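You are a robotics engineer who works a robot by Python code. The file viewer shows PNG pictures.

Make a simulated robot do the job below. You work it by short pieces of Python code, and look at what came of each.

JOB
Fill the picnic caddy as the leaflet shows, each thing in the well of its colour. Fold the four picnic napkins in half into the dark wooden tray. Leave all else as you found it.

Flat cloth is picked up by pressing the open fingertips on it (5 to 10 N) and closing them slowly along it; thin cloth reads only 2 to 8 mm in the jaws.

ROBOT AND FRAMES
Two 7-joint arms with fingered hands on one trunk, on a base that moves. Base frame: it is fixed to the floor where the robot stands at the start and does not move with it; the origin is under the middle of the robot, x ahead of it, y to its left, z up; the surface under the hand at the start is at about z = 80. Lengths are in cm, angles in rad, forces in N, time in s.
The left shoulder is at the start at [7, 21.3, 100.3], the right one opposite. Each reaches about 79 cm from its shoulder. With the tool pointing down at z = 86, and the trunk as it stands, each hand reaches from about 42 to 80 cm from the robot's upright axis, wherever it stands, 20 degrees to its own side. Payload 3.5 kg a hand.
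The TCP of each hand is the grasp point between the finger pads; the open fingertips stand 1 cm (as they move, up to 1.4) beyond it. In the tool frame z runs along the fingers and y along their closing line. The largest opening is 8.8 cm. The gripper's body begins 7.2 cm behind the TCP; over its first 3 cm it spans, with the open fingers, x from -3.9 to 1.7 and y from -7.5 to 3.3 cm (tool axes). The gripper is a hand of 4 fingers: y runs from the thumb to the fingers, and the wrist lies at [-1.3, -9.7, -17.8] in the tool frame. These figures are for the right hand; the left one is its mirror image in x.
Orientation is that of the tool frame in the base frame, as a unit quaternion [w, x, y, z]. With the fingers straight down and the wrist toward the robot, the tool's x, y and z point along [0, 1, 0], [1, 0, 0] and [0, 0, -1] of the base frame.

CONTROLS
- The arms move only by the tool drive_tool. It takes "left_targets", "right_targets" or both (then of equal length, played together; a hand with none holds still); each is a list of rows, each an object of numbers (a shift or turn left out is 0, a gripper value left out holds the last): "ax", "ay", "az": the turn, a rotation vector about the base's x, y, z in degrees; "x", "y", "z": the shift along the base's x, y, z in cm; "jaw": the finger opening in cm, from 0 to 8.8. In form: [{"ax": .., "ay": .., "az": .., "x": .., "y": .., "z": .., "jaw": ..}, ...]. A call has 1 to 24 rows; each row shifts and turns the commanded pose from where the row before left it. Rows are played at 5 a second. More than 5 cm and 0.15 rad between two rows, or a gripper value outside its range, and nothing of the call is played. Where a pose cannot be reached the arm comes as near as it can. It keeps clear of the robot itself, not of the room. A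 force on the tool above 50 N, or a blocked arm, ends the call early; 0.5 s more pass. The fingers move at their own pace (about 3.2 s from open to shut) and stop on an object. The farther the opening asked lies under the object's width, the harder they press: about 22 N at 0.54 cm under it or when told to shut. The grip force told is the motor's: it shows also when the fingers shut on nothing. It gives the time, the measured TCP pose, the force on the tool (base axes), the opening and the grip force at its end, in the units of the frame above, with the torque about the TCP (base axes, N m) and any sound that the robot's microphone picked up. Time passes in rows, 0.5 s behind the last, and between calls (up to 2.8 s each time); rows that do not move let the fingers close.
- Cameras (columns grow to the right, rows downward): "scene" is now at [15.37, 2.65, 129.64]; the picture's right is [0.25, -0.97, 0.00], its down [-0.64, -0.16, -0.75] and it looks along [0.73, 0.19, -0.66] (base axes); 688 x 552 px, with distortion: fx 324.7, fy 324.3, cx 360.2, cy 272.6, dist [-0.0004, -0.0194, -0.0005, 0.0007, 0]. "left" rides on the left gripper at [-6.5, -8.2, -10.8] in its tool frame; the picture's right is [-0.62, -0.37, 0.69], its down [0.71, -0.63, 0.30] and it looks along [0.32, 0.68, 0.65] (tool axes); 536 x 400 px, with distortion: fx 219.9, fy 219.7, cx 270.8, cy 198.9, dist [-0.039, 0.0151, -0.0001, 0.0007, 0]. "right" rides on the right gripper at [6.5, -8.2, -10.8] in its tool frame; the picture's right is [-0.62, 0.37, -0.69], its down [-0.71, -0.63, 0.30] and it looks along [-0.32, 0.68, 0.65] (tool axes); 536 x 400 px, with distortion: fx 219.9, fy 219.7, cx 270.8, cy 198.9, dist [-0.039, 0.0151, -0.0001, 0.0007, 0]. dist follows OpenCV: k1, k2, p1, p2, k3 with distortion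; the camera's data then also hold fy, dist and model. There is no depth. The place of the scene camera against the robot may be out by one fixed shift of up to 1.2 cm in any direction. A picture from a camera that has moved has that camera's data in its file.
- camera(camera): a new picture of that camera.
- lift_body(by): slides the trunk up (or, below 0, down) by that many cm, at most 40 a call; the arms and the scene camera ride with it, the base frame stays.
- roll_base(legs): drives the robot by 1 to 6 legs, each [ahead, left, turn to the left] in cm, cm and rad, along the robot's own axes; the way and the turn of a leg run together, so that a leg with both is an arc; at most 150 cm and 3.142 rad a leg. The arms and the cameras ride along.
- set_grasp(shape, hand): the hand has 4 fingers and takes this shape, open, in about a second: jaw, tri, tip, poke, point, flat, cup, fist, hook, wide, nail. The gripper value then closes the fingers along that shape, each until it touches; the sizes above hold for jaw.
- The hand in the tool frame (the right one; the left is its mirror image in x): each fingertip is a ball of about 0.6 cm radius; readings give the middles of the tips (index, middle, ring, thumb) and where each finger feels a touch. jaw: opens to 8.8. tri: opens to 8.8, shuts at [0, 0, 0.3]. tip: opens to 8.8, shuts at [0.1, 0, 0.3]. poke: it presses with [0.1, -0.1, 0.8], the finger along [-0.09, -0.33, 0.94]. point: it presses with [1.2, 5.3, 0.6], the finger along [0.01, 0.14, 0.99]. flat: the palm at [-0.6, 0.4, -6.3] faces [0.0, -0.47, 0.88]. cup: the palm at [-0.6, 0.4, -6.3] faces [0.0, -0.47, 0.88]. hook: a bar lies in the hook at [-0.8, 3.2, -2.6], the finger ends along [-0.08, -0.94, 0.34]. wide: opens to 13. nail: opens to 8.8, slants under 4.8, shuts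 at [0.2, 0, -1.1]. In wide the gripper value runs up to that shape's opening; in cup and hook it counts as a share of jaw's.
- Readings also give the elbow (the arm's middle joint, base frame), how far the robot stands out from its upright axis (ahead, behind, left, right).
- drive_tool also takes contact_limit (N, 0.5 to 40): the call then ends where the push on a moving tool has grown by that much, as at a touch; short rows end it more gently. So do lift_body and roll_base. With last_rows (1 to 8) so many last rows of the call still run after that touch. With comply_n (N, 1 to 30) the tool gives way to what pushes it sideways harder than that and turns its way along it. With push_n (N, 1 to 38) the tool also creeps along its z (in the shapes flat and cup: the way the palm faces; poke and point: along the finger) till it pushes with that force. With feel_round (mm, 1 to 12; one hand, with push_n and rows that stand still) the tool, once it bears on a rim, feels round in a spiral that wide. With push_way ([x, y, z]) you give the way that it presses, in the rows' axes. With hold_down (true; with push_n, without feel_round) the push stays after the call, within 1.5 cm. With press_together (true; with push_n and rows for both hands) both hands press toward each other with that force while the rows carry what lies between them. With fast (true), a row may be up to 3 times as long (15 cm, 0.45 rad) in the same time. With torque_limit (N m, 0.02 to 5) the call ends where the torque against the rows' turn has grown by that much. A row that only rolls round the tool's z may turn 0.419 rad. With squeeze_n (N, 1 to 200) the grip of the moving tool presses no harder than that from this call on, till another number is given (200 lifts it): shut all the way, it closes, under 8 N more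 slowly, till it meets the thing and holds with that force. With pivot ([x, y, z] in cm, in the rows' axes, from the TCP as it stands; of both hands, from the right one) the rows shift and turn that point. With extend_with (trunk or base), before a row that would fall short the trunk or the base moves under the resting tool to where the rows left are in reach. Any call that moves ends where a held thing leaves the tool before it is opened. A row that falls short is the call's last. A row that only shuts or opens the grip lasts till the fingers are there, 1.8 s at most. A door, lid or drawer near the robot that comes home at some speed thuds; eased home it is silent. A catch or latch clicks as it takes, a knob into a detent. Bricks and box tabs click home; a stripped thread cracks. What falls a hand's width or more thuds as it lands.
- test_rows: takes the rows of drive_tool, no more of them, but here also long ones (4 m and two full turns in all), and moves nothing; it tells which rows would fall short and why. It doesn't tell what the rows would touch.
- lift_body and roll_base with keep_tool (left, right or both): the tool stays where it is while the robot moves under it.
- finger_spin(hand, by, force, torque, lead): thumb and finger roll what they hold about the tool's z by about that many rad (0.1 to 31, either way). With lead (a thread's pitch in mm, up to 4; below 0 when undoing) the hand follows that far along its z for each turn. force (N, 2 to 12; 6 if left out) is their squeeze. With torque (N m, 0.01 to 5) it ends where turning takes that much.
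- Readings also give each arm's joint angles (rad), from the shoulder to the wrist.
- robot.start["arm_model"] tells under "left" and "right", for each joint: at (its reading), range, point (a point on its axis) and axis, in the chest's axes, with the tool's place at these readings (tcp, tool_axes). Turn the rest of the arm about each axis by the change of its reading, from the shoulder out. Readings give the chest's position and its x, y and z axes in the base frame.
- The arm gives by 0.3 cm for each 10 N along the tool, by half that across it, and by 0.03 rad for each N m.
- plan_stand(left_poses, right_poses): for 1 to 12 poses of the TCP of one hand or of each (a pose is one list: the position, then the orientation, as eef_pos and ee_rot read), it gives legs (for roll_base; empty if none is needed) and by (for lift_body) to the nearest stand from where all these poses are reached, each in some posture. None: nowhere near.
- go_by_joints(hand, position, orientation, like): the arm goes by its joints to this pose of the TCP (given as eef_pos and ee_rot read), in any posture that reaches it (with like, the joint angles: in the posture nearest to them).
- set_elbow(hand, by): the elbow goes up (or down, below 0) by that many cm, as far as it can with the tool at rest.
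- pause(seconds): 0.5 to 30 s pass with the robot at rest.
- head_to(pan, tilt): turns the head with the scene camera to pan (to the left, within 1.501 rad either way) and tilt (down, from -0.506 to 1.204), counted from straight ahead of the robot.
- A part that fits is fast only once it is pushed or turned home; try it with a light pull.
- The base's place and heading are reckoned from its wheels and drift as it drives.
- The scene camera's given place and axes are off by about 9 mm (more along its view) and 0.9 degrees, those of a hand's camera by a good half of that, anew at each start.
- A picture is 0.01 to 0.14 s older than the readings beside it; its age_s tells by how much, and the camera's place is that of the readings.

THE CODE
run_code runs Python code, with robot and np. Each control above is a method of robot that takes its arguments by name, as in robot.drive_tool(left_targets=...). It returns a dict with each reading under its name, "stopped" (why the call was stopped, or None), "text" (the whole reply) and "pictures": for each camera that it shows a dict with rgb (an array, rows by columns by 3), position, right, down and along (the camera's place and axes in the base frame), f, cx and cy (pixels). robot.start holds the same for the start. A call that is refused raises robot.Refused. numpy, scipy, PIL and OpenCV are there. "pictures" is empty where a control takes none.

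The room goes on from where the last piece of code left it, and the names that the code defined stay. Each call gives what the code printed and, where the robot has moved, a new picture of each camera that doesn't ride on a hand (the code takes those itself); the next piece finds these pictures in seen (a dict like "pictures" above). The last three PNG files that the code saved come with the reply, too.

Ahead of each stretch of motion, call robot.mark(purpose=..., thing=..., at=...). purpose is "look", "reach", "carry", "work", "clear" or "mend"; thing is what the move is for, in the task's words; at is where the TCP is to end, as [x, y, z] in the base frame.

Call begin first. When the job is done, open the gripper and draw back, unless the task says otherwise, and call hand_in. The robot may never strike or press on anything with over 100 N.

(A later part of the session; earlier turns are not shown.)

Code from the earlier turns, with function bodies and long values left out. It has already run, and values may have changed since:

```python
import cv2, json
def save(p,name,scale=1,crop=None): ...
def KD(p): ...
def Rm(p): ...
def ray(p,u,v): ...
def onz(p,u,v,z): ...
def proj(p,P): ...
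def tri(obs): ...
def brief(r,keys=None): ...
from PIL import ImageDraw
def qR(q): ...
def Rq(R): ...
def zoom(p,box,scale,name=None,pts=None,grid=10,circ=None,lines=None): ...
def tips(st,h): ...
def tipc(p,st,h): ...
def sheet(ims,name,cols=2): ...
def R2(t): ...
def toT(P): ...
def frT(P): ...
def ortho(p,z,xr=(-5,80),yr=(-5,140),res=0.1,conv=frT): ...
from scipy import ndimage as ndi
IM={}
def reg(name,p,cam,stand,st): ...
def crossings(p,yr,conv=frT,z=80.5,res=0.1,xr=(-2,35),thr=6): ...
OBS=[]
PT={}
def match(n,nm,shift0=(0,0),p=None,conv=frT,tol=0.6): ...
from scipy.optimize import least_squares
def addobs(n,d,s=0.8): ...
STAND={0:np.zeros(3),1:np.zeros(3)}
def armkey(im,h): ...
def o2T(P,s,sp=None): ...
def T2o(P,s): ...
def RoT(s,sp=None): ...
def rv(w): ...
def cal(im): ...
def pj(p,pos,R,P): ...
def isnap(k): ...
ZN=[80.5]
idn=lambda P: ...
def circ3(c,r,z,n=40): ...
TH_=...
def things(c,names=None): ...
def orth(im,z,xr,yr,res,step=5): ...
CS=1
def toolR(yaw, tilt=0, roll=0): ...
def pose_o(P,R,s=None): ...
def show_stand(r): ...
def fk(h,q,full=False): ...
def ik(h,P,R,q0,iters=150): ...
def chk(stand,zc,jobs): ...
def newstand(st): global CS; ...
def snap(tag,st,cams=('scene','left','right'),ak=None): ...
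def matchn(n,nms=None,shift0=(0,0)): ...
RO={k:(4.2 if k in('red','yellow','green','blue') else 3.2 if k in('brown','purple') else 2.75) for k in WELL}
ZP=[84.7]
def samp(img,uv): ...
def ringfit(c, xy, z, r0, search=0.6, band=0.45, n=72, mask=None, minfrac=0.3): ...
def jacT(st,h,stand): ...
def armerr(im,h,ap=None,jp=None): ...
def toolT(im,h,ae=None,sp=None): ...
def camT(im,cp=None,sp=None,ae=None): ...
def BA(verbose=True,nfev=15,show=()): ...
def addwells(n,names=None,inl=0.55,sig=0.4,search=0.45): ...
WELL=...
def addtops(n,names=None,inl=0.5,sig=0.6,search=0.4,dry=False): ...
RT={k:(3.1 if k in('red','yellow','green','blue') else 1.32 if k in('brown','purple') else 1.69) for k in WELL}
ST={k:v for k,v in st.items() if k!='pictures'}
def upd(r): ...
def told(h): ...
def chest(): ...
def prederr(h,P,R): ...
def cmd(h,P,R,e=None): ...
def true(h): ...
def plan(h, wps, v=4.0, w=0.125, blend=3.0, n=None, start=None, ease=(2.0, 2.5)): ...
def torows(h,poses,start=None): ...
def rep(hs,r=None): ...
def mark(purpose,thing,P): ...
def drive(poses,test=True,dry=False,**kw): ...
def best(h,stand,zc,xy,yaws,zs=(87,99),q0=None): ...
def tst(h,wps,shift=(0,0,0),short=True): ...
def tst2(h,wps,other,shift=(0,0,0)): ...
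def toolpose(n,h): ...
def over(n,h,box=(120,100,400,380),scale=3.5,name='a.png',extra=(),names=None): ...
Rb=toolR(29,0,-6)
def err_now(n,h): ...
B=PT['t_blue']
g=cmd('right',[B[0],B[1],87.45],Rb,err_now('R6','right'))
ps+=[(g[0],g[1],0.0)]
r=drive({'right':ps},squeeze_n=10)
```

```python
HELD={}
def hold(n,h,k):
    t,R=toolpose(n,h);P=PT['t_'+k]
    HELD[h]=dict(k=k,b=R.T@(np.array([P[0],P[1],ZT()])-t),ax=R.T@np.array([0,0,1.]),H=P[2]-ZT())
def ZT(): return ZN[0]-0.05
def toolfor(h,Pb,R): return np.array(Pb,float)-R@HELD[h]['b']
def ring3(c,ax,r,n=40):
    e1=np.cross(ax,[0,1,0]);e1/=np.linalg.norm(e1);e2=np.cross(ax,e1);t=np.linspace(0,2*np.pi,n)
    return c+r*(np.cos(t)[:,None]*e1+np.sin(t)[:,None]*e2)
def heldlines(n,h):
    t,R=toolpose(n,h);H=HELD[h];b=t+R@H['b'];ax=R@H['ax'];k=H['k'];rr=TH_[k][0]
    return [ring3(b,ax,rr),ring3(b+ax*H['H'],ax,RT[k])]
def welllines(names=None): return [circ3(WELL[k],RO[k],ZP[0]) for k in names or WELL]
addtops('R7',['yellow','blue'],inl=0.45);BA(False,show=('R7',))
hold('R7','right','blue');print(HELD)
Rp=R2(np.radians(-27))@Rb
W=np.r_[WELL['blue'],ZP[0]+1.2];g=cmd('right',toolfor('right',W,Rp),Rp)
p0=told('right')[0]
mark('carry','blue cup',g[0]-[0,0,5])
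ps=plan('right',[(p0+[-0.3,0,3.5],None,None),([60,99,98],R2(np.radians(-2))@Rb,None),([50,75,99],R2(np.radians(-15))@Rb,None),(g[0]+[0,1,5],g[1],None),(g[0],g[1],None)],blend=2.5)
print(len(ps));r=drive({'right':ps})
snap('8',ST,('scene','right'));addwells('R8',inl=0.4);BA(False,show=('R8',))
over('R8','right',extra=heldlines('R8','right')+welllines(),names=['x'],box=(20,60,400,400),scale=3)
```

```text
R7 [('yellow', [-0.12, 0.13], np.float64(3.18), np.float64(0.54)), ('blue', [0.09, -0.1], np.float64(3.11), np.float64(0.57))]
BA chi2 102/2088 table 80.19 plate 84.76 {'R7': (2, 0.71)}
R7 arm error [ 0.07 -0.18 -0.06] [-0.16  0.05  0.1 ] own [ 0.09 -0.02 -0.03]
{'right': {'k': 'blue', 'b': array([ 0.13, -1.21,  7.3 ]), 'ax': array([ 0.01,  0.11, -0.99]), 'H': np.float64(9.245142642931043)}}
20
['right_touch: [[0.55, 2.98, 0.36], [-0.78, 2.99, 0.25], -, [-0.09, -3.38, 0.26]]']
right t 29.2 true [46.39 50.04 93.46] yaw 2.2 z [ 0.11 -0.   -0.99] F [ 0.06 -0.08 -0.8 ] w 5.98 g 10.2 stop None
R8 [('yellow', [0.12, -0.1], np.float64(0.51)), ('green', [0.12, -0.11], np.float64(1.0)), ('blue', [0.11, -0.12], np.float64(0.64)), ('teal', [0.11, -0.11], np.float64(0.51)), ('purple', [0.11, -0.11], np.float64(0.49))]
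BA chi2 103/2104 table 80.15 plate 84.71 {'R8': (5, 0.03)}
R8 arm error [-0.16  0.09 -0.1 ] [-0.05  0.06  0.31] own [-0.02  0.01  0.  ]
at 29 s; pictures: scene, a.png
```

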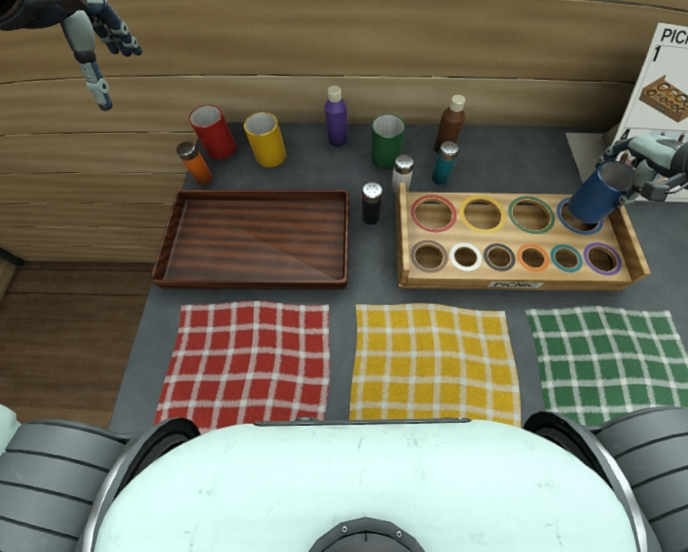

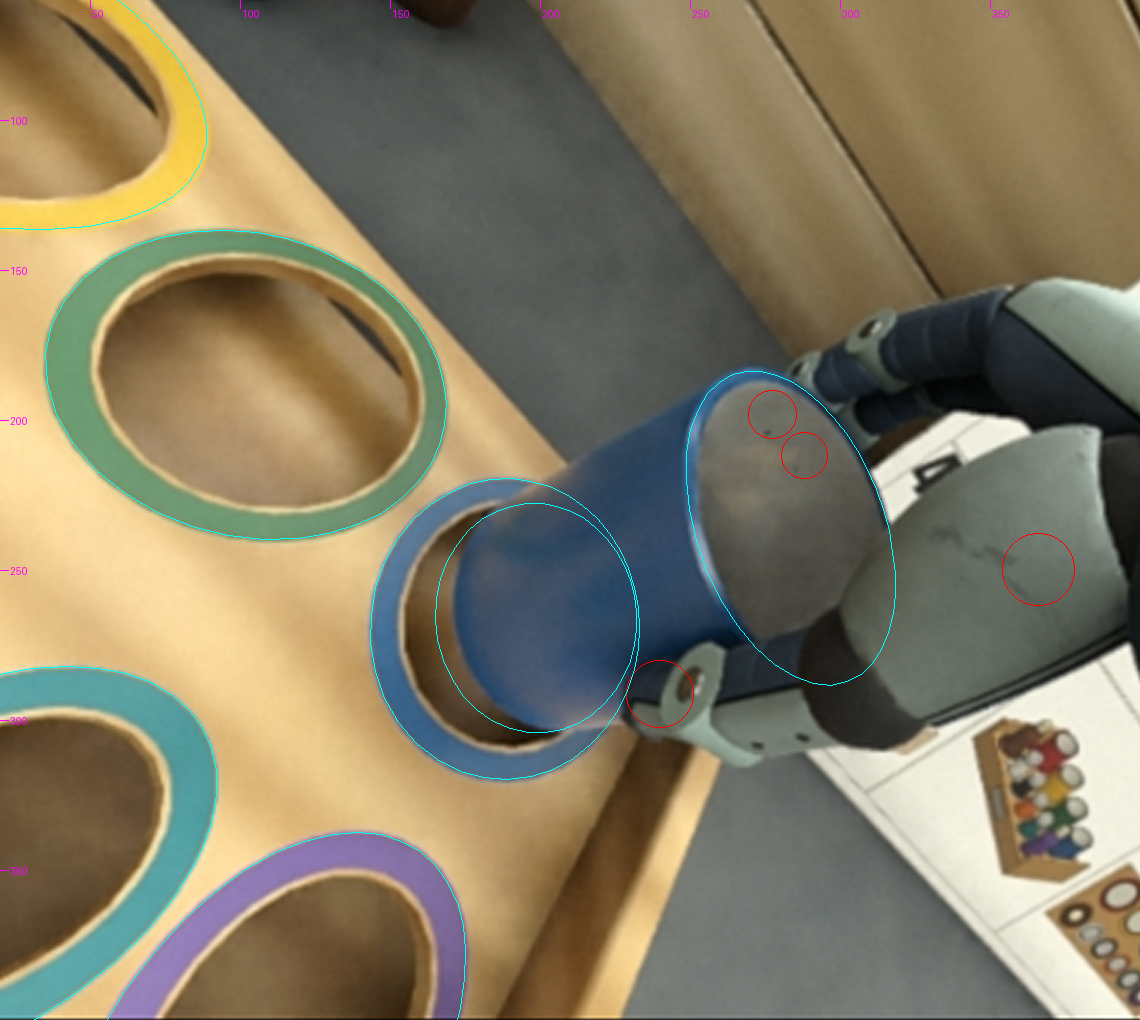

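```python
SH={'cup':dict(rb=3.1,rt=3.25,H=8.9,ri=3.0),'shaker':dict(rb=1.7,rt=1.7,H=8.5,ri=0),'bottle':dict(rb=2.2,rt=2.2,H=9.3,ri=0)}
KIND={k:('cup' if k in('red','yellow','green','blue') else 'bottle' if k in('brown','purple') else 'shaker') for k in WELL}
def axis(p): a=np.array([p[3],p[4],1.]);return a/np.linalg.norm(a)
def surf(p,hrt):
    # p: bx,by,bz,tx,ty,rb,rt,H,ri ; hrt rows: kind(0 side,1 inner rim), share of height, angle
    ax=axis(p);e1=np.cross([0,1,0],ax);e1/=np.linalg.norm(e1);e2=np.cross(ax,e1)
    r=np.where(hrt[:,0]==1,p[8],p[5]+(p[6]-p[5])*hrt[:,1])
    return p[:3]+ax*(hrt[:,1:2]*p[7])+r[:,None]*(np.cos(hrt[:,2:3])*e1+np.sin(hrt[:,2:3])*e2)
def contour(c,p,kind):
    R=Rm(c).T;pos=np.array(c['position']);t=np.linspace(0,2*np.pi,120,endpoint=False)
    ax=axis(p);e1=np.cross([0,1,0],ax);e1/=np.linalg.norm(e1);e2=np.cross(ax,e1)
    v=pos-p[:3];vh=v@ax;vr=np.array([v@e1,v@e2]);D=np.linalg.norm(vr);a0=np.arctan2(vr[1],vr[0])
    rr=p[5]+(p[6]-p[5])*vh/p[7];da=np.arccos(np.clip(rr/D,-1,1))
    pts=[];tg=[]
    for s in(1,-1):
        for f in np.linspace(0.06,0.94,22): pts.append((0,f,a0+s*da));tg.append((0,0.01,0))
    for a in np.linspace(-da*0.9,da*0.9,24): pts.append((0,0,a0+a));tg.append((0,0,0.01))
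    if kind!='bottle':
        for a in np.linspace(da*1.1,2*np.pi-da*1.1,16): pts.append((0,1,a0+a));tg.append((0,0,0.01))
    if kind=='cup':
        for a in t[::4]: pts.append((1,1,a));tg.append((0,0,0.01))
    pts=np.array(pts,float);uv=pj(c,pos,R,surf(p,pts));d=pj(c,pos,R,surf(p,pts+np.array(tg)))-uv
    nrm=np.c_[d[:,1],-d[:,0]];nrm/=np.linalg.norm(nrm,axis=1)[:,None]
    return pts,uv,nrm
def handmask(n,h):
    # pixels hidden by the thumb, as a rough capsule chain in the tool frame
    im=IM[n];c=cal(n);t,R=toolpose(n,h);m=np.zeros(c['rgb'].shape[:2],np.uint8);tp=np.array(im['st'][h+'_fingertips'][3])
    chain=[(tp+[0,-0.1,0.1],0.85),(tp*[0,0.75,0]+[0,-0.95,-1.6],1.0),(np.array([0,-3.9+0.25*(tp[1]+5),-4.6]),1.0),(np.array([0,-3.6,-7.5]),1.7)]
    for (a,ra),(b,rb) in zip(chain[:-1],chain[1:]):
        for f in np.linspace(0,1,12):
            P=t+R@(a+(b-a)*f);u,v=proj(c,P)[0];cv2.circle(m,(int(u),int(v)),int((ra+(rb-ra)*f)*c['f']/((P-c['position'])@Rm(c)[2])),1,-1)
    return m>0
def silfit(views,p0,kind,sig,search=(7,5,3,2,1.5),draw=None):
    p=np.array(p0,float);p0=p.copy();sig=np.array(sig,float)
    cs=[cal(n) for n in views];ims=[np.asarray(c['rgb'],float) for c in cs]
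    ms=[handmask(n,IM[n]['cam']) if IM[n]['cam']!='scene' else None for n in views]
    for s in search:
        data=[]
        for n,c,img,m in zip(views,cs,ims,ms):
            pts,uv,nr=contour(c,p,kind);s_=s if IM[n]['cam']!='scene' else max(1.5,s*0.5)
            d=np.arange(-s_-1.5,s_+1.51,0.25);Q=uv[:,None]+d[None,:,None]*nr[:,None]
            v=np.sqrt(np.maximum(samp(img,Q),0))*16
            gg=np.nan_to_num(np.linalg.norm(ndi.gaussian_filter1d(v,2.5,axis=1,order=1),axis=2))[:,6:-6];dd=d[6:-6]
            j=(gg*np.exp(-0.5*(dd/(s_*1.0))**2)).argmax(1);w=gg[np.arange(len(j)),j];ok=(w>0.9)&(j>0)&(j<len(dd)-1)
            if m is not None:
                ui=np.clip(uv.round().astype(int),0,[m.shape[1]-1,m.shape[0]-1]);ok&=~m[ui[:,1],ui[:,0]]
            data.append((c,Rm(c).T,pts[ok],(uv+dd[j][:,None]*nr)[ok],nr[ok]))
        def f(q):
            e=np.concatenate([((pj(c,np.array(c['position']),R,surf(q,pts))-E)*nr).sum(1) for c,R,pts,E,nr in data])/0.5
            k=max(1.0,s*0.5);return np.r_[np.sign(e)*k*np.sqrt(np.log1p((e/k)**2))*0.6,(q-p0)/sig]
        o=least_squares(f,p,x_scale=np.minimum(sig,1));p=o.x
    inl=(np.abs(o.fun[:-9])<0.6).mean()
    if draw:
        out=[]
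        for (c,R,pts,E,nr),n in zip(data,views):
            uv=contour(c,p,kind)[1];lo=uv.min(0)-25;hi=uv.max(0)+25;sc=640/(hi-lo).max()
            im=zoom(c,(lo[0],lo[1],hi[0],hi[1]),sc,grid=0);dr=ImageDraw.Draw(im)
            for u,v in (uv-lo)*sc: dr.ellipse([u-1.5,v-1.5,u+1.5,v+1.5],fill=(0,255,255))
            for u,v in (E-lo)*sc: dr.ellipse([u-1,v-1,u+1,v+1],fill=(255,0,0))
            out.append(im)
        sheet(out,draw,min(len(out),3))
    return p,inl
def pvec(k,b,tilt=(0,0)): s=SH[KIND[k]];return np.array([b[0],b[1],b[2],tilt[0],tilt[1],s['rb'],s['rt'],s['H'],s['ri']])
for k,views in(('yellow',['R4','R5','R6','R7','S3','S8']),('blue',['R4','R6']),('green',['R3','L3','S3','S8']),('red',['R4','R5','S3','S8'])):
    p,inl=silfit(views,pvec(k,np.r_[PT['t_'+k][:2],ZT()]),'cup',[1,1,.01,1e-4,1e-4,.3,.3,.4,.3],search=(4,3,2,1.5),draw='a.png' if k=='yellow' else None);print(k,p,inl)
for k,views in(('orange',['R5','S3','L3','S8']),('white',['R3','S3','S8']),('teal',['R3','S3','S8']),('black',['S3','S8','R1'])):
    p,inl=silfit(views,pvec(k,np.r_[PT['t_'+k][:2],ZT()]),'shaker',[1,1,.01,1e-4,1e-4,.3,.3,.4,.3],search=(4,3,2,1.5),draw='b.png' if k=='orange' else None);print(k,p,inl)
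for k,views in(('purple',['R3','L3','S3','S8']),('brown',['R3','S8','S4'])):
    p,inl=silfit(views,pvec(k,np.r_[PT['t_'+k][:2],ZT()]),'bottle',[1,1,.01,1e-4,1e-4,.3,.3,.01,.3],search=(4,3,2,1.5),draw='c.png' if k=='purple' else None);print(k,p,inl)
```

```text
yellow [ 65.39 110.39  80.11  -0.     0.     3.38   3.39   8.65   3.3 ] 0.787833827893175
blue [ 65.3  102.33  80.1   -0.    -0.     3.33   3.36   8.74   3.07] 0.6878048780487804
green [64.41 85.12 80.1  -0.   -0.    3.08  3.1   8.86  3.09] 0.8708240534521158
red [ 67.53 121.82  80.11   0.    -0.     3.08   3.25   8.76   3.09] 0.9252747252747253
orange [ 59.19 124.03  80.1   -0.     0.     1.71   1.8    8.5    0.  ] 0.9161676646706587
white [55.52 82.5  80.1  -0.    0.    1.91  1.64  8.49  0.  ] 0.7931034482758621
teal [58.7  73.76 80.1   0.   -0.    1.59  1.65  8.77  0.  ] 0.904
black [48.94 88.64 80.1  -0.   -0.    1.65  1.7   8.59  0.  ] 0.928
purple [70.09 95.66 80.1  -0.   -0.    2.04  2.35  9.3   0.  ] 0.8377358490566038
brown [67.44 71.83 80.1  -0.   -0.    2.02  2.25  9.3   0.  ] 0.8514851485148515
at 29 s; pictures: a.png, b.png, c.png
```

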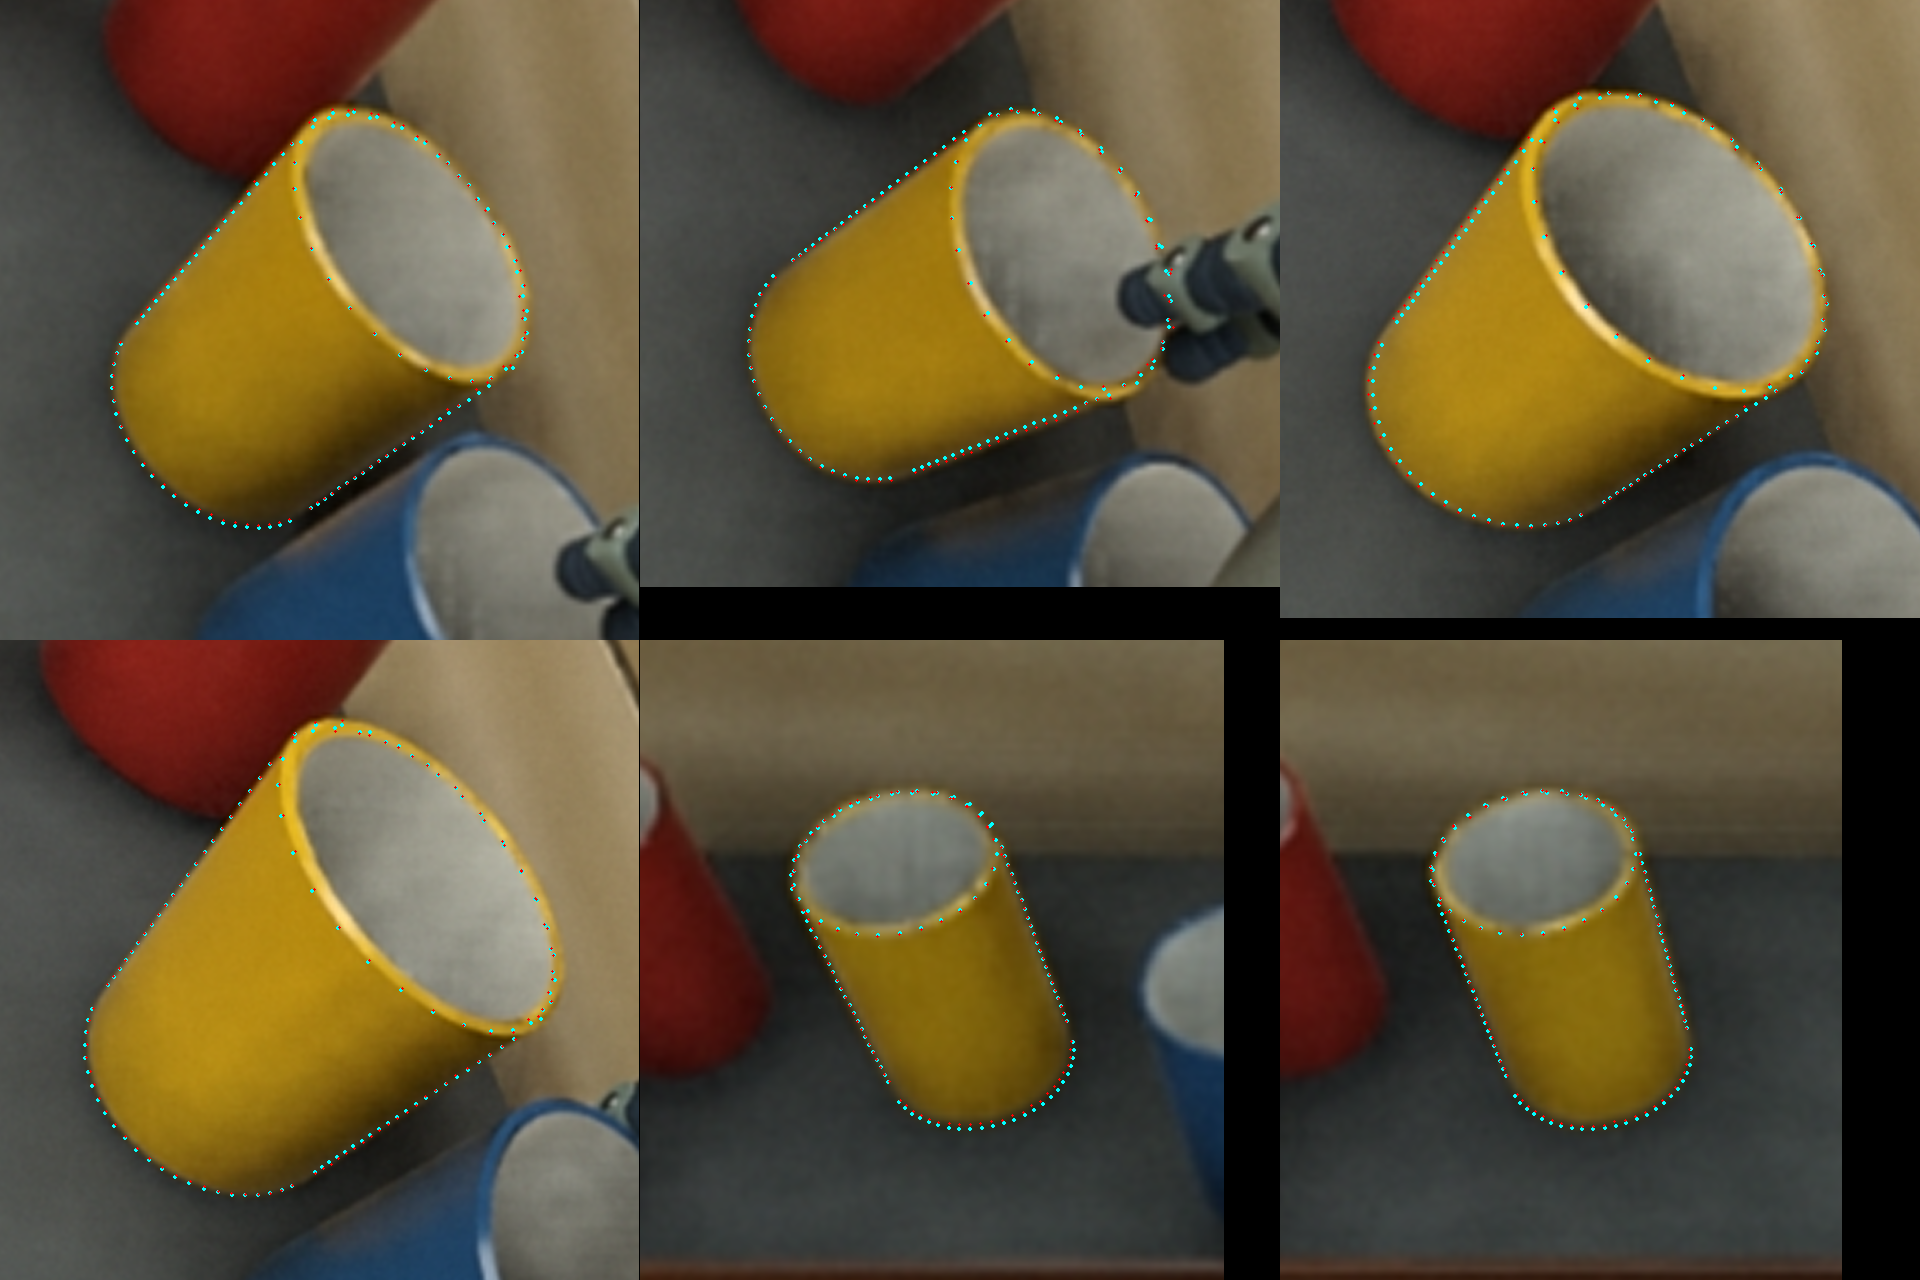

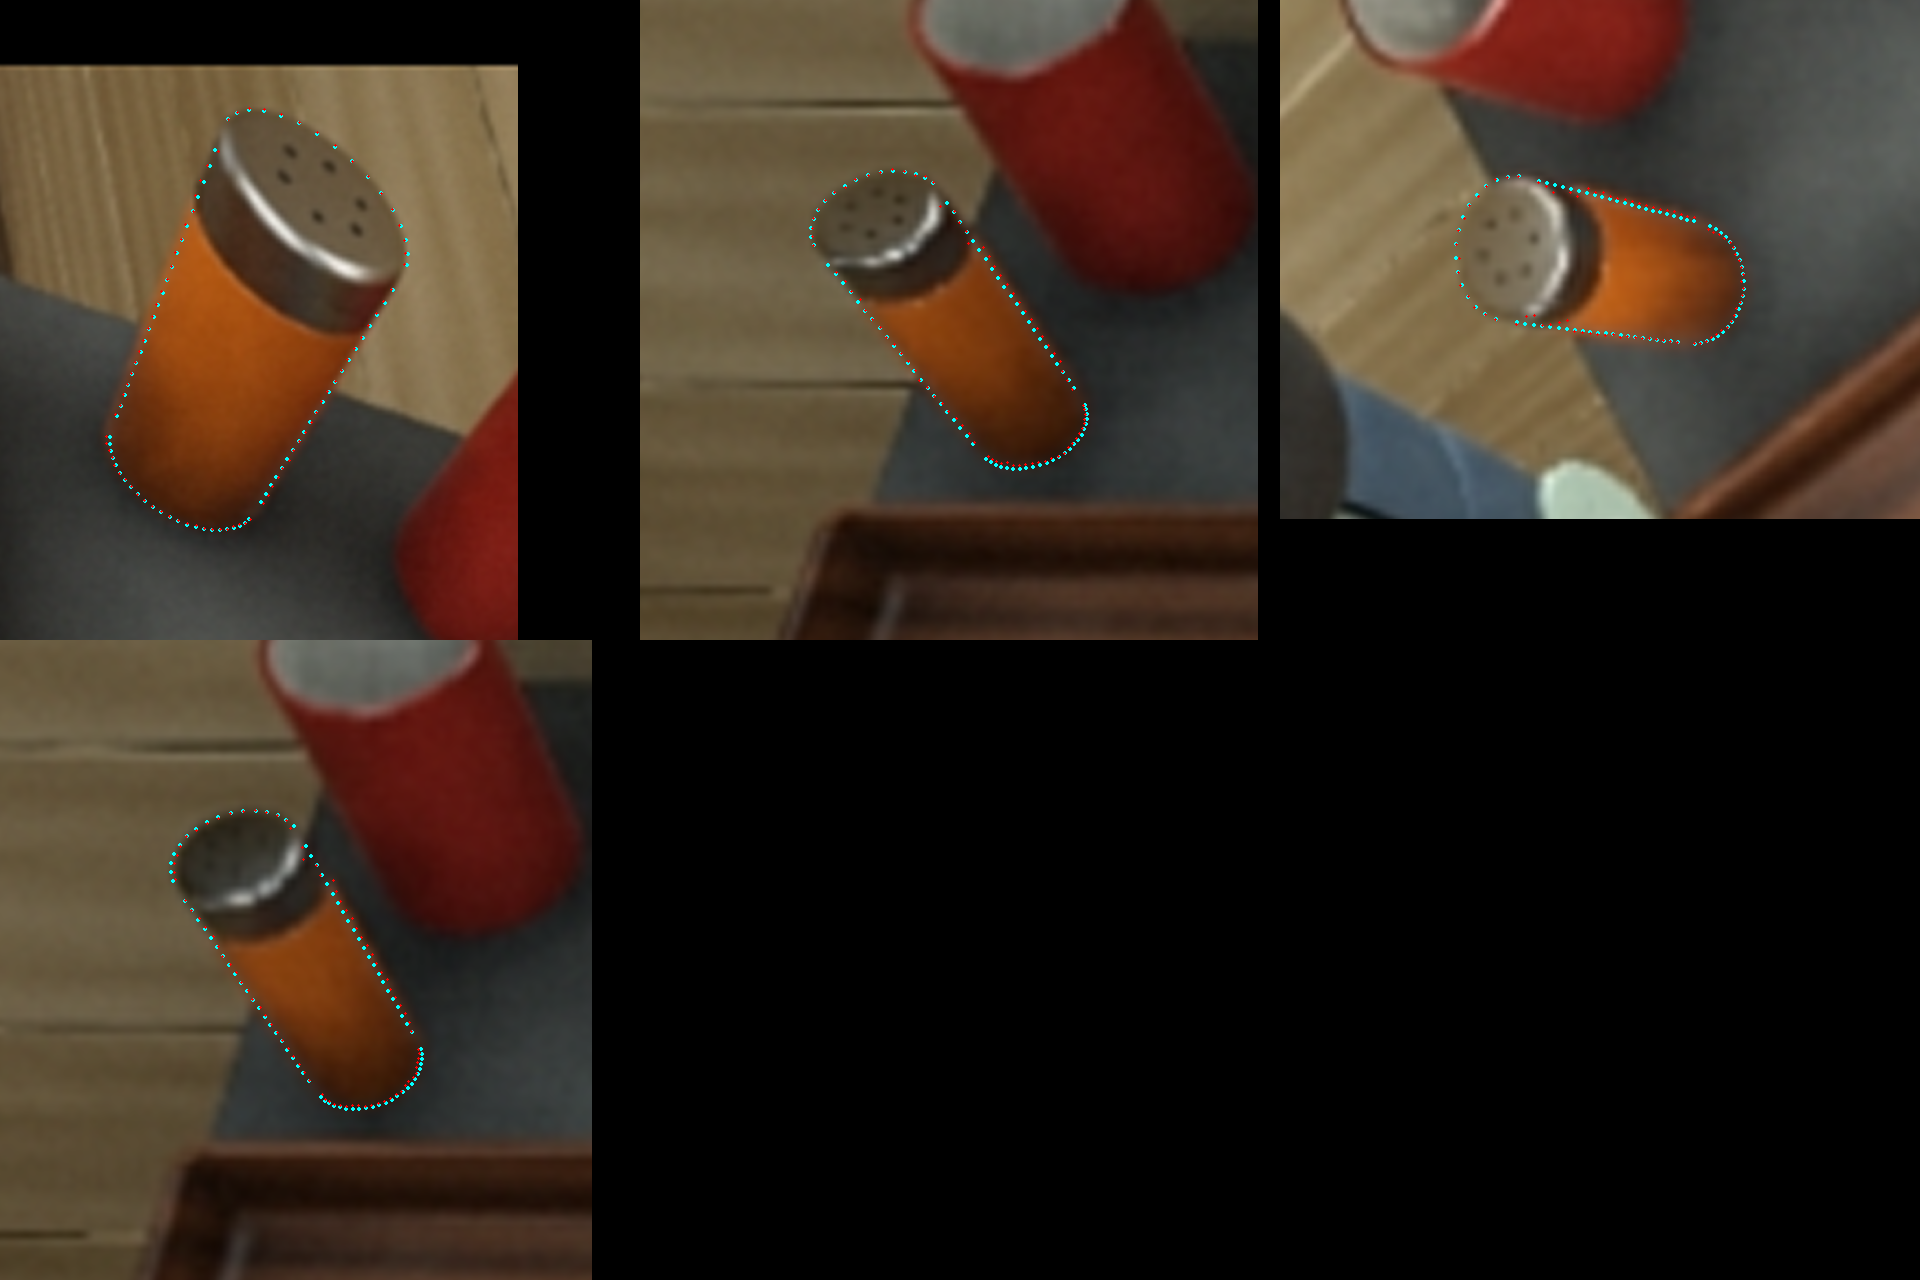

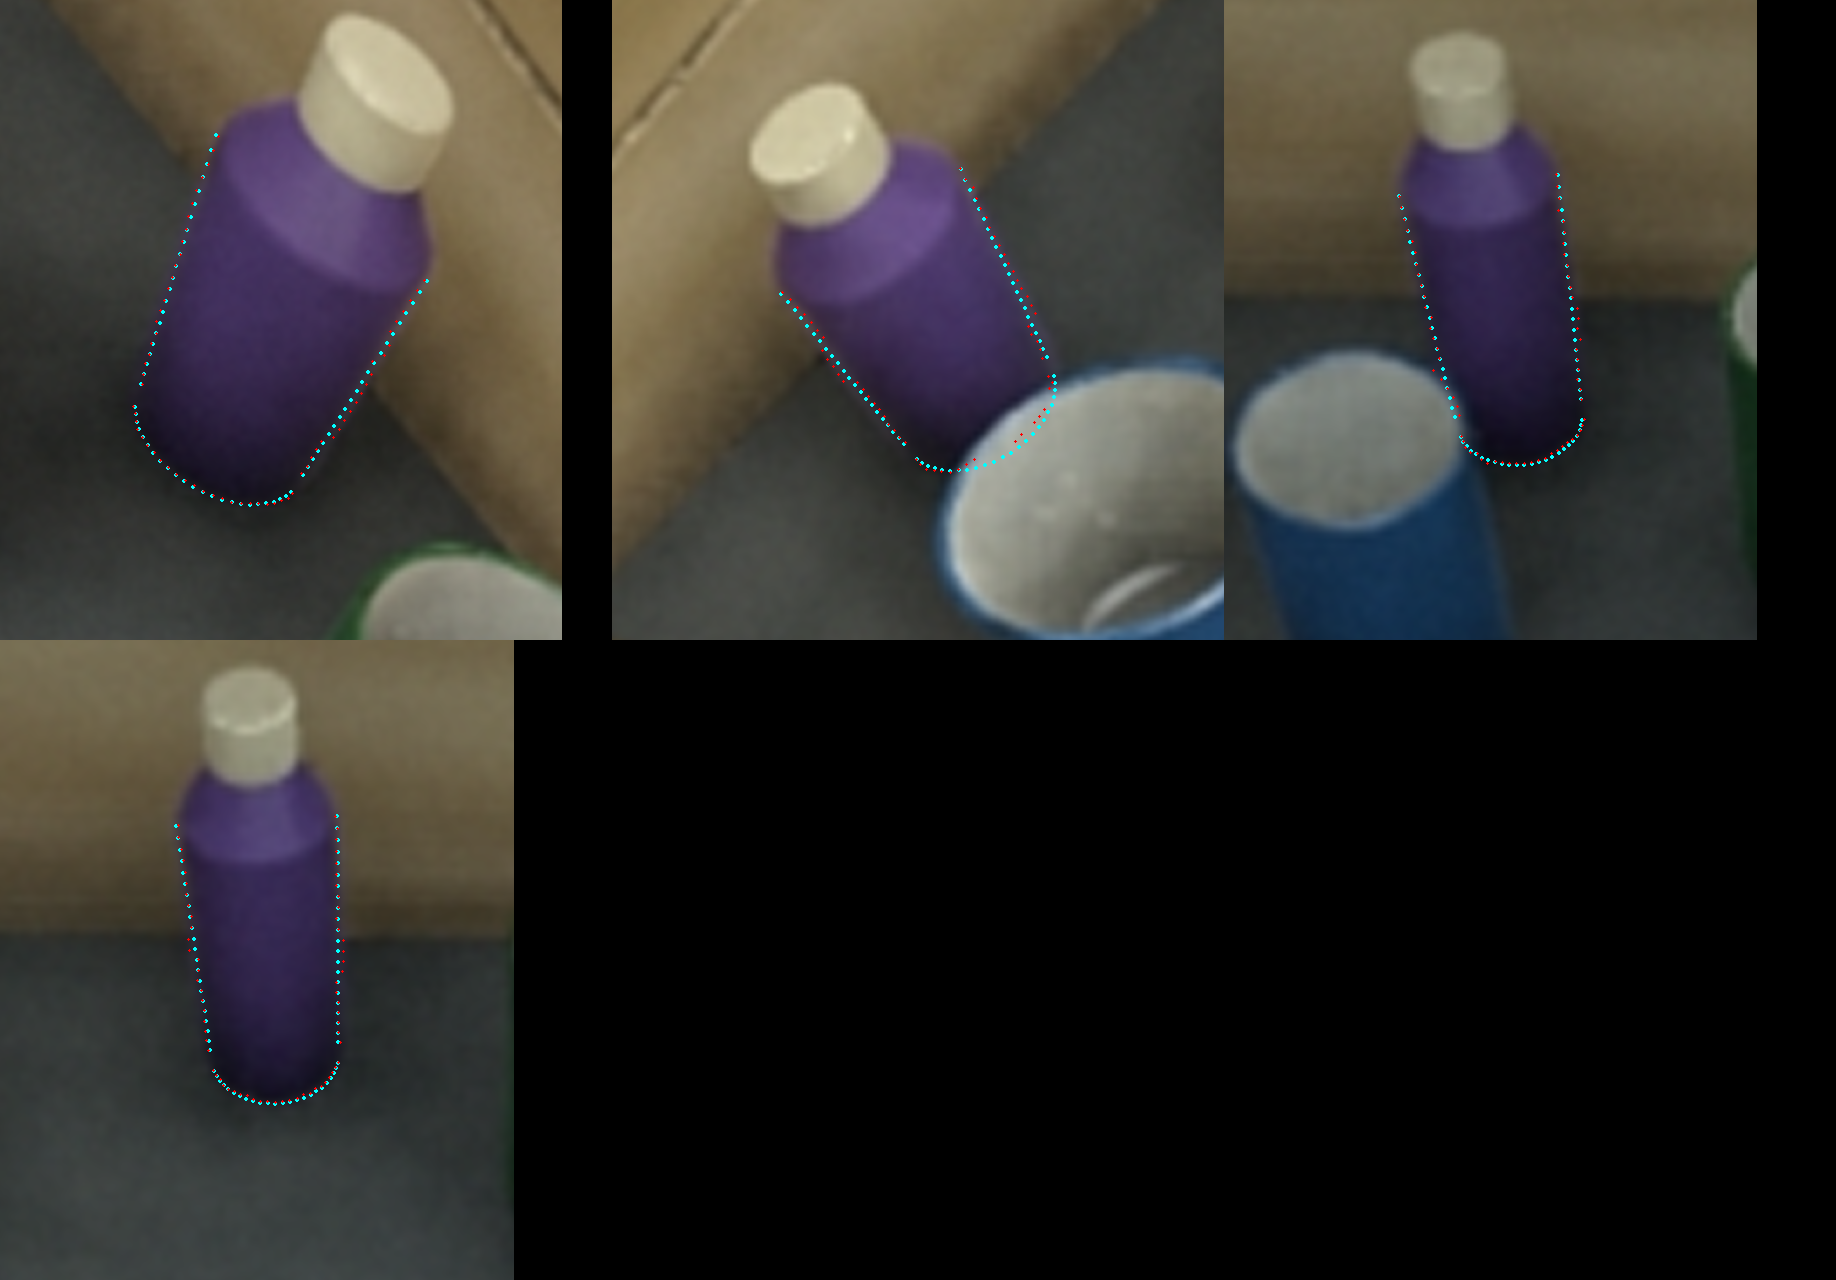

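```python
import types
OBS[:]=[o for o in OBS if not(o[0]=='R7')]
addwells('S8');matchn('S8',['red','yellow','green']);BA(False,show=('R8',))
def silfit(views,p0,kind,sig,search=(7,5,3,2,1.5),draw=None):
    p=np.array(p0,float);p0=p.copy();sig=np.array(sig,float)
    cs=[cal(n) for n in views];ims=[np.asarray(c['rgb'],float) for c in cs]
    ms=[handmask(n,IM[n]['cam']) if IM[n]['cam']!='scene' else None for n in views]
    for s in search:
        data=[]
        for n,c,img,m in zip(views,cs,ims,ms):
            pts,uv,nr=contour(c,p,kind);s_=s if IM[n]['cam']!='scene' else max(1.5,s*0.5)
            d=np.arange(-s_-1.5,s_+1.51,0.25);Q=uv[:,None]+d[None,:,None]*nr[:,None]
            v=samp(img,Q)
            gg=np.nan_to_num(np.linalg.norm(ndi.gaussian_filter1d(v,2.5,axis=1,order=1),axis=2))[:,6:-6];dd=d[6:-6]
            j=(gg*np.exp(-0.5*(dd/(s_*1.0))**2)).argmax(1);w=gg[np.arange(len(j)),j];ok=(w>0.9)&(j>0)&(j<len(dd)-1)
            if m is not None:
                ui=np.clip(uv.round().astype(int),0,[m.shape[1]-1,m.shape[0]-1]);ok&=~m[ui[:,1],ui[:,0]]
            data.append((c,Rm(c).T,pts[ok],(uv+dd[j][:,None]*nr)[ok],nr[ok]))
        def f(q):
            e=np.concatenate([((pj(c,np.array(c['position']),R,surf(q,pts))-E)*nr).sum(1) for c,R,pts,E,nr in data])/0.5
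            k=max(1.0,s*0.5);return np.r_[np.sign(e)*k*np.sqrt(np.log1p((e/k)**2))*0.6,(q-p0)/sig]
        o=least_squares(f,p,x_scale=np.minimum(sig,1));p=o.x
    inl=(np.abs(o.fun[:-9])<0.6).mean()
    if draw:
        out=[]
        for (c,R,pts,E,nr),n in zip(data,views):
            uv=contour(c,p,kind)[1];lo=uv.min(0)-25;hi=uv.max(0)+25;sc=640/(hi-lo).max()
            im=zoom(c,(lo[0],lo[1],hi[0],hi[1]),sc,grid=0);dr=ImageDraw.Draw(im)
            for u,v in (uv-lo)*sc: dr.ellipse([u-1.5,v-1.5,u+1.5,v+1.5],fill=(0,255,255))
            for u,v in (E-lo)*sc: dr.ellipse([u-1,v-1,u+1,v+1],fill=(255,0,0))
            out.append(im)
        sheet(out,draw,min(len(out),3))
    return p,inl
SH['cup']=dict(rb=3.2,rt=3.25,H=8.85,ri=3.02)
for k,views in(('blue',['R4','R6']),('green',['R3','L3','S3','S8']),('red',['R4','R5','S3','S8'])):
    p,inl=silfit(views,pvec(k,np.r_[PT['t_'+k][:2],ZT()]),'cup',[1,1,.01,1e-4,1e-4,.3,.3,.4,.3],search=(4,3,2,1.5));print(k,p,inl)
PT['t_blue']=np.array([65.28,102.35,88.97]);hold('R7','right','blue')
def fitheld(views,h,draw='a.png',dt=(0,0),sig=None):
    n=views[0];t,R=toolpose(n,h);H=HELD[h];k=H['k'];b=t+R@H['b'];ax=R@H['ax'];tilt=ax[:2]/ax[2]+dt
    b=b-np.r_[np.array(dt)*np.linalg.norm(H['b']),0]
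    p,inl=silfit(views,pvec(k,b,tilt),KIND[k],sig or [.6,.6,.12,.08,.08,.04,.04,.06,.04],draw=draw)
    print(views,'bottom',p[:3],'tilt deg',np.degrees(p[3:5]),'shape',p[5:],'inl %.2f'%inl,'off well',p[:2]-WELL[k],'pred',t+R@H['b'])
    return p
for v in(['R8'],['R8','S8']): p=fitheld(v,'right',dt=(-0.06,0))
```

```text
S8 [('red', [0.0, 0.03], np.float64(0.97)), ('yellow', [-0.01, 0.04], np.float64(0.88)), ('green', [-0.0, 0.04], np.float64(0.99)), ('blue', [0.01, 0.01], np.float64(0.68)), ('brown', [0.01, 0.02], np.float64(0.93)), ('white', [0.0, 0.02], np.float64(0.96)), ('black', [0.01, 0.03], np.float64(0.93)), ('orange', [-0.02, 0.04], np.float64(0.88)), ('teal', [0.0, 0.05], np.float64(0.97)), ('purple', [-0.01, 0.02], np.float64(1.0))]
S8 red 30 30 [0.03 0.1 ]
S8 yellow 31 35 [ 0.06 -0.09]
S8 green 26 30 [ 0.06 -0.29]
BA chi2 133/2288 table 80.15 plate 84.70 {'R8': (5, 0.05)}
R8 arm error [-0.16  0.11 -0.11] [-0.08  0.08  0.32] own [-0.02  0.02  0.  ]
blue [ 65.32 102.33  80.1   -0.     0.     3.34   3.38   8.71   3.06] 0.8535353535353535
green [64.37 85.12 80.1   0.   -0.    3.1   3.08  8.87  3.06] 0.8901345291479821
red [ 67.57 121.85  80.1   -0.    -0.     3.17   3.28   8.7    3.07] 0.8683035714285714
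['R8'] bottom [46.39 49.81 86.12] tilt deg [-1.76  1.94] shape [3.25 3.25 8.85 3.03] inl 0.76 off well [ 0.41 -0.31] pred [46.36 49.99 86.  ]
['R8', 'S8'] bottom [46.33 49.81 86.22] tilt deg [-2.01  1.98] shape [3.24 3.28 8.83 3.04] inl 0.80 off well [ 0.36 -0.3 ] pred [46.36 49.99 86.  ]
at 29 s; pictures: a.png
```

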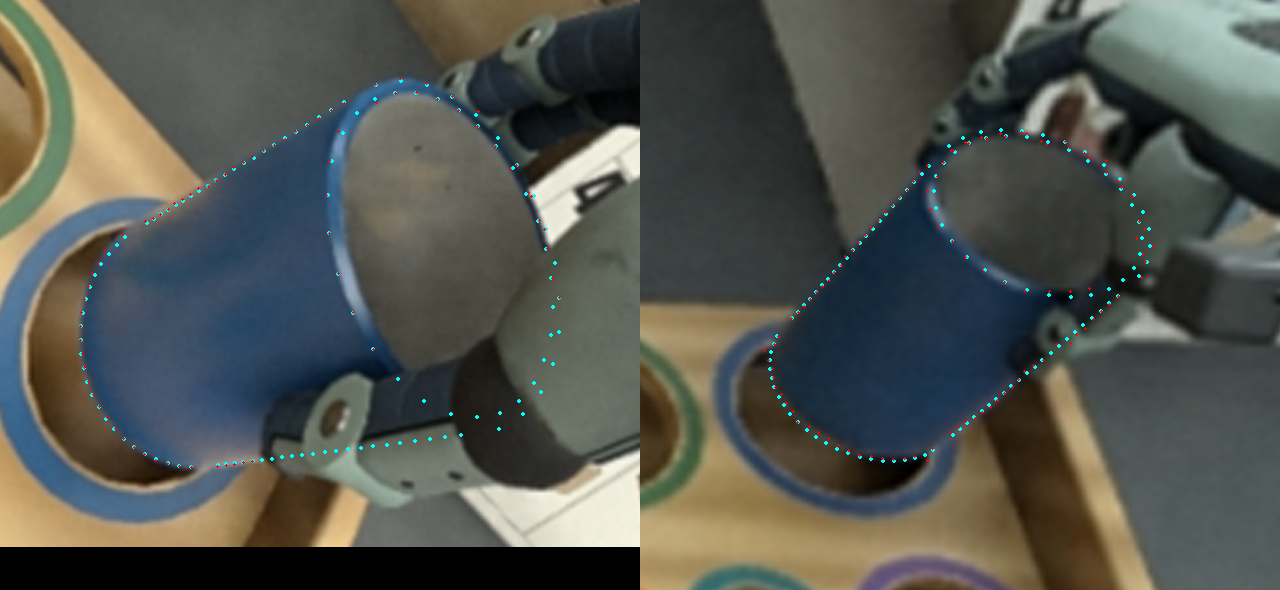

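```python
def setheld(n,h,p):
    t,R=toolpose(n,h);HELD[h]['b']=R.T@(p[:3]-t);HELD[h]['ax']=R.T@axis(p)
def upright(h,R):
    a=R@HELD[h]['ax'];w=np.cross(a,[0,0,1.]);return rv(w/max(np.linalg.norm(w),1e-9)*np.arcsin(np.linalg.norm(w)))@R
ZF=[81.05]
def insert(n,h,limit=3.5,below=0.45):
    k=HELD[h]['k'];t,R=toolpose(n,h);e=err_now(n,h);Ru=upright(h,R);z0=(t+R@HELD[h]['b'])[2]
    zs=[max(z0-0.45,ZP[0]+0.6),ZP[0]+0.3]+list(np.arange(ZP[0]-0.05,ZF[0]+0.55,-0.5))+list(np.arange(ZF[0]+0.4,ZF[0]-below-0.01,-0.17))
    ps=[cmd(h,toolfor(h,np.r_[WELL[k],z],Ru),Ru,e)+(None,) for z in zs]
    mark('carry',k+' '+KIND[k],ps[-3][0])
    r=drive({h:ps},contact_limit=limit)
    P,R=told(h);b=P+e[:3]+rv(e[3:])@R@HELD[h]['b'];print('bottom now',b,'off',b[:2]-WELL[k],r['stopped']);return r
setheld('R8','right',(p+fitheld(['R8'],'right',draw=None,dt=(-0.06,0)))/2)
r=insert('R8','right')
snap('9',ST,('scene','right'));addwells('R9',inl=0.45);BA(False,show=('R9',))
p=fitheld(['R9'],'right',draw=None)
over('R9','right',extra=heldlines('R9','right')+welllines(),names=['x'],box=(20,60,400,400),scale=3)
```

```text
['R8'] bottom [46.39 49.81 86.12] tilt deg [-1.76  1.94] shape [3.25 3.25 8.85 3.03] inl 0.76 off well [ 0.41 -0.31] pred [46.36 49.99 86.  ]
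['right_touch: [[0.7, 2.97, 0.24], [-0.58, 2.99, 0.25], -, [0.02, -3.42, 0.37]]']
right t 32.5 true [46.23 50.09 88.69] yaw 1.9 z [ 0.07  0.04 -1.  ] F [ 0.22  0.05 -0.6 ] w 5.94 g 9.6 stop stopped in row 13 (right hand): the force on the tool changed by as much as was asked; the commanded pose now lies on the row's line, as far along as the tool got
bottom now [46.02 50.14 81.46] off [0.05 0.03] stopped in row 13 (right hand): the force on the tool changed by as much as was asked; the commanded pose now lies on the row's line, as far along as the tool got
R9 [('yellow', [0.02, -0.05], np.float64(0.47)), ('green', [0.03, -0.04], np.float64(1.0)), ('blue', [0.03, -0.04], np.float64(0.65)), ('teal', [0.04, -0.04], np.float64(0.51))]
BA chi2 133/2302 table 80.13 plate 84.68 {'R9': (4, 0.06)}
R9 arm error [-0.18  0.14 -0.11] [-0.04  0.08  0.31] own [-0.02  0.02  0.01]
['R9'] bottom [46.6  50.06 81.24] tilt deg [-0.95  0.42] shape [3.19 3.26 8.77 2.98] inl 0.80 off well [ 0.61 -0.03] pred [46.01 50.17 81.46]
at 32 s; pictures: scene, a.png
```

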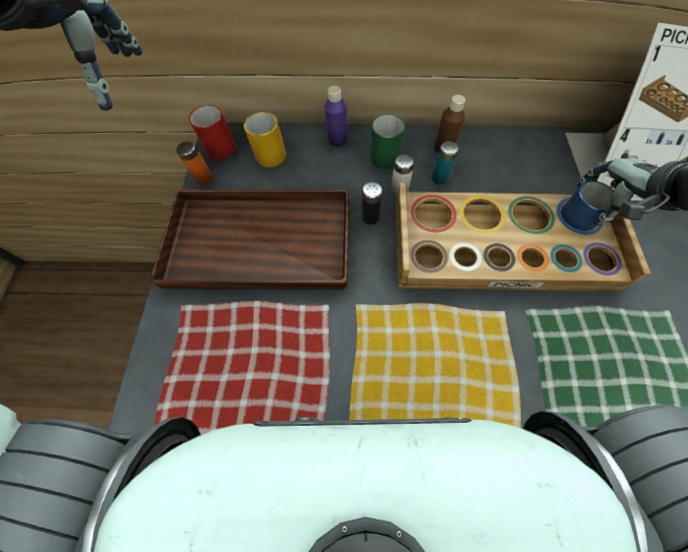

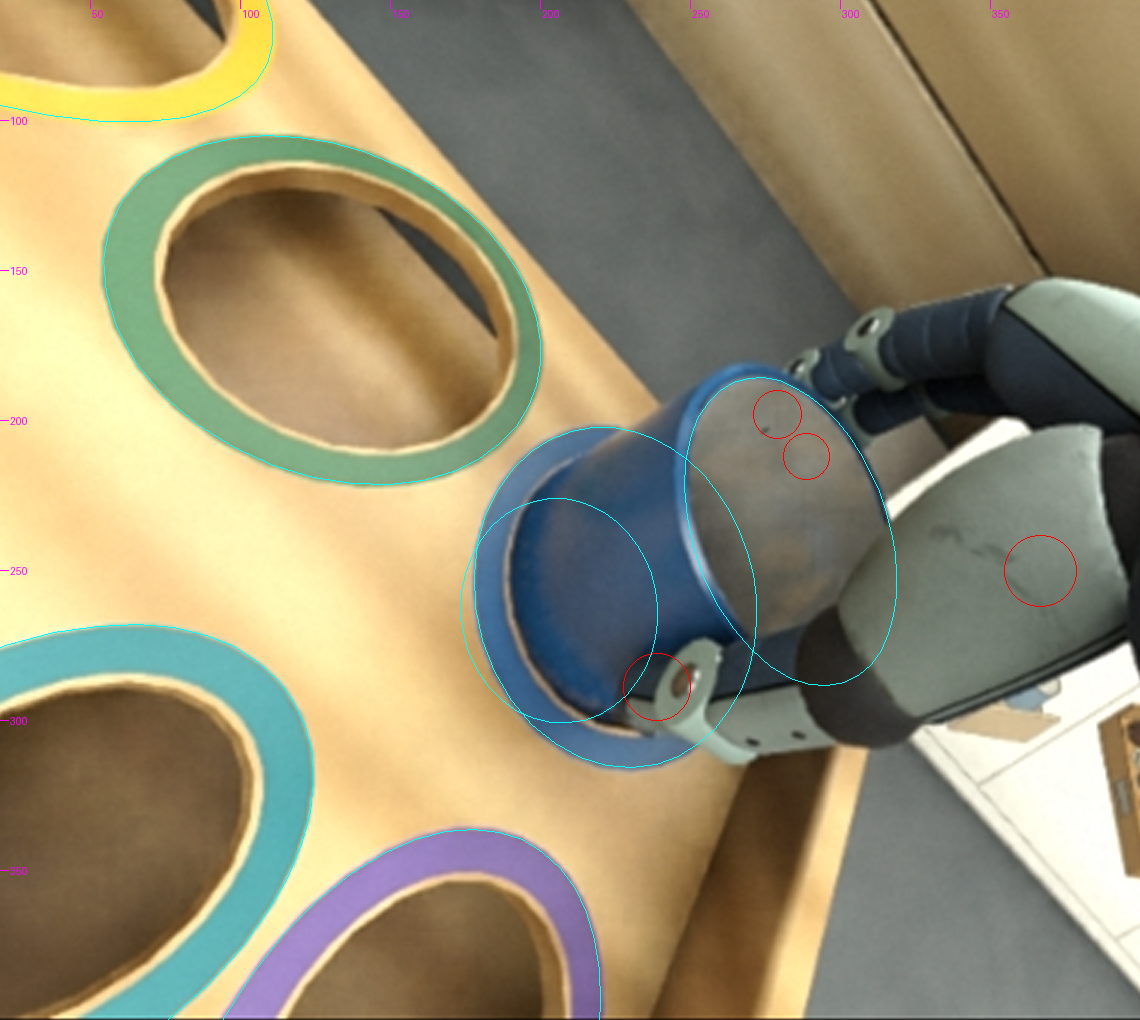

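```python
DONE={}
def release_to(h,jaw,up,vias,goal,jaw2=None,other=None,blend=3.0):
    P,R=told(h);k=HELD[h]['k'];DONE[k]=True
    ps=[(P,R,jaw)]+plan(h,[(P+[0,0,up],None,None)]+[(p,r,jaw2) for p,r in vias]+[(goal[0],goal[1],jaw2)],blend=blend)
    d={h:ps}
    if other: d.update(other)
    return drive(d)
P=PT['t_green'];Rg=toolR(15);g=cmd('right',[P[0],P[1],91.3],Rg)
mark('clear','blue cup',told('right')[0]+[0,0,6])
p0,R0_=told('right')
r=drive({'right':[(p0,R0_,8.8)]})
mark('reach','green cup',[P[0],P[1],87.2])
r=drive({'right':plan('right',[(p0+[0,0,5.5],None,None),([53,68,98],toolR(8),None),(g[0]+[-0.3,-0.6,4.5],g[1],None),(g[0],g[1],None)],blend=2.5)})
snap('10',ST,('scene','right'));addtops('R10',['yellow','red','purple','white','black'],inl=0.55);addwells('R10',['red','yellow','brown']);BA(False,show=('R10',))
def locate(views,k,draw='a.png'):
    p,inl=silfit(views,pvec(k,np.r_[PT['t_'+k][:2],ZT()]),KIND[k],[1,1,.03,1e-4,1e-4,.06,.06,.08,.05],search=(6,4,3,2,1.5),draw=draw)
    h=IM[views[0]]['cam'];print(k,'at',p[:3],'shape',p[5:],'inl %.2f'%inl,'was',PT['t_'+k],'tool',toolpose(views[0],h)[0] if h!='scene' else '');return p
pg=locate(['R10'],'green')
```

```text
right t 34.2 true [46.23 50.1  88.68] yaw 1.9 z [ 0.07  0.04 -1.  ] F [ 0.22  0.05 -0.4 ] w 8.28 g 0.1 stop None
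right t 38.4 true [64.28 85.02 91.21] yaw 14.9 z [ 0.   -0.01 -1.  ] F [ 0.25 -0.31 -0.1 ] w 8.28 g 0.1 stop None
R10 [('purple', [0.04, 0.04], np.float64(1.31), np.float64(0.97))]
R10 []
BA chi2 133/2310 table 80.12 plate 84.68 {'R10': (1, 0.07)}
R10 arm error [-0.1  -0.17 -0.1 ] [-0.23  0.1   0.18] own [-0.   -0.01 -0.01]
green at [64.4  85.   80.07] shape [3.25 3.16 8.8  3.06] inl 0.83 was [64.35 85.09 89.02] tool [64.28 85.   91.2 ]
at 38 s; pictures: scene, a.png
```

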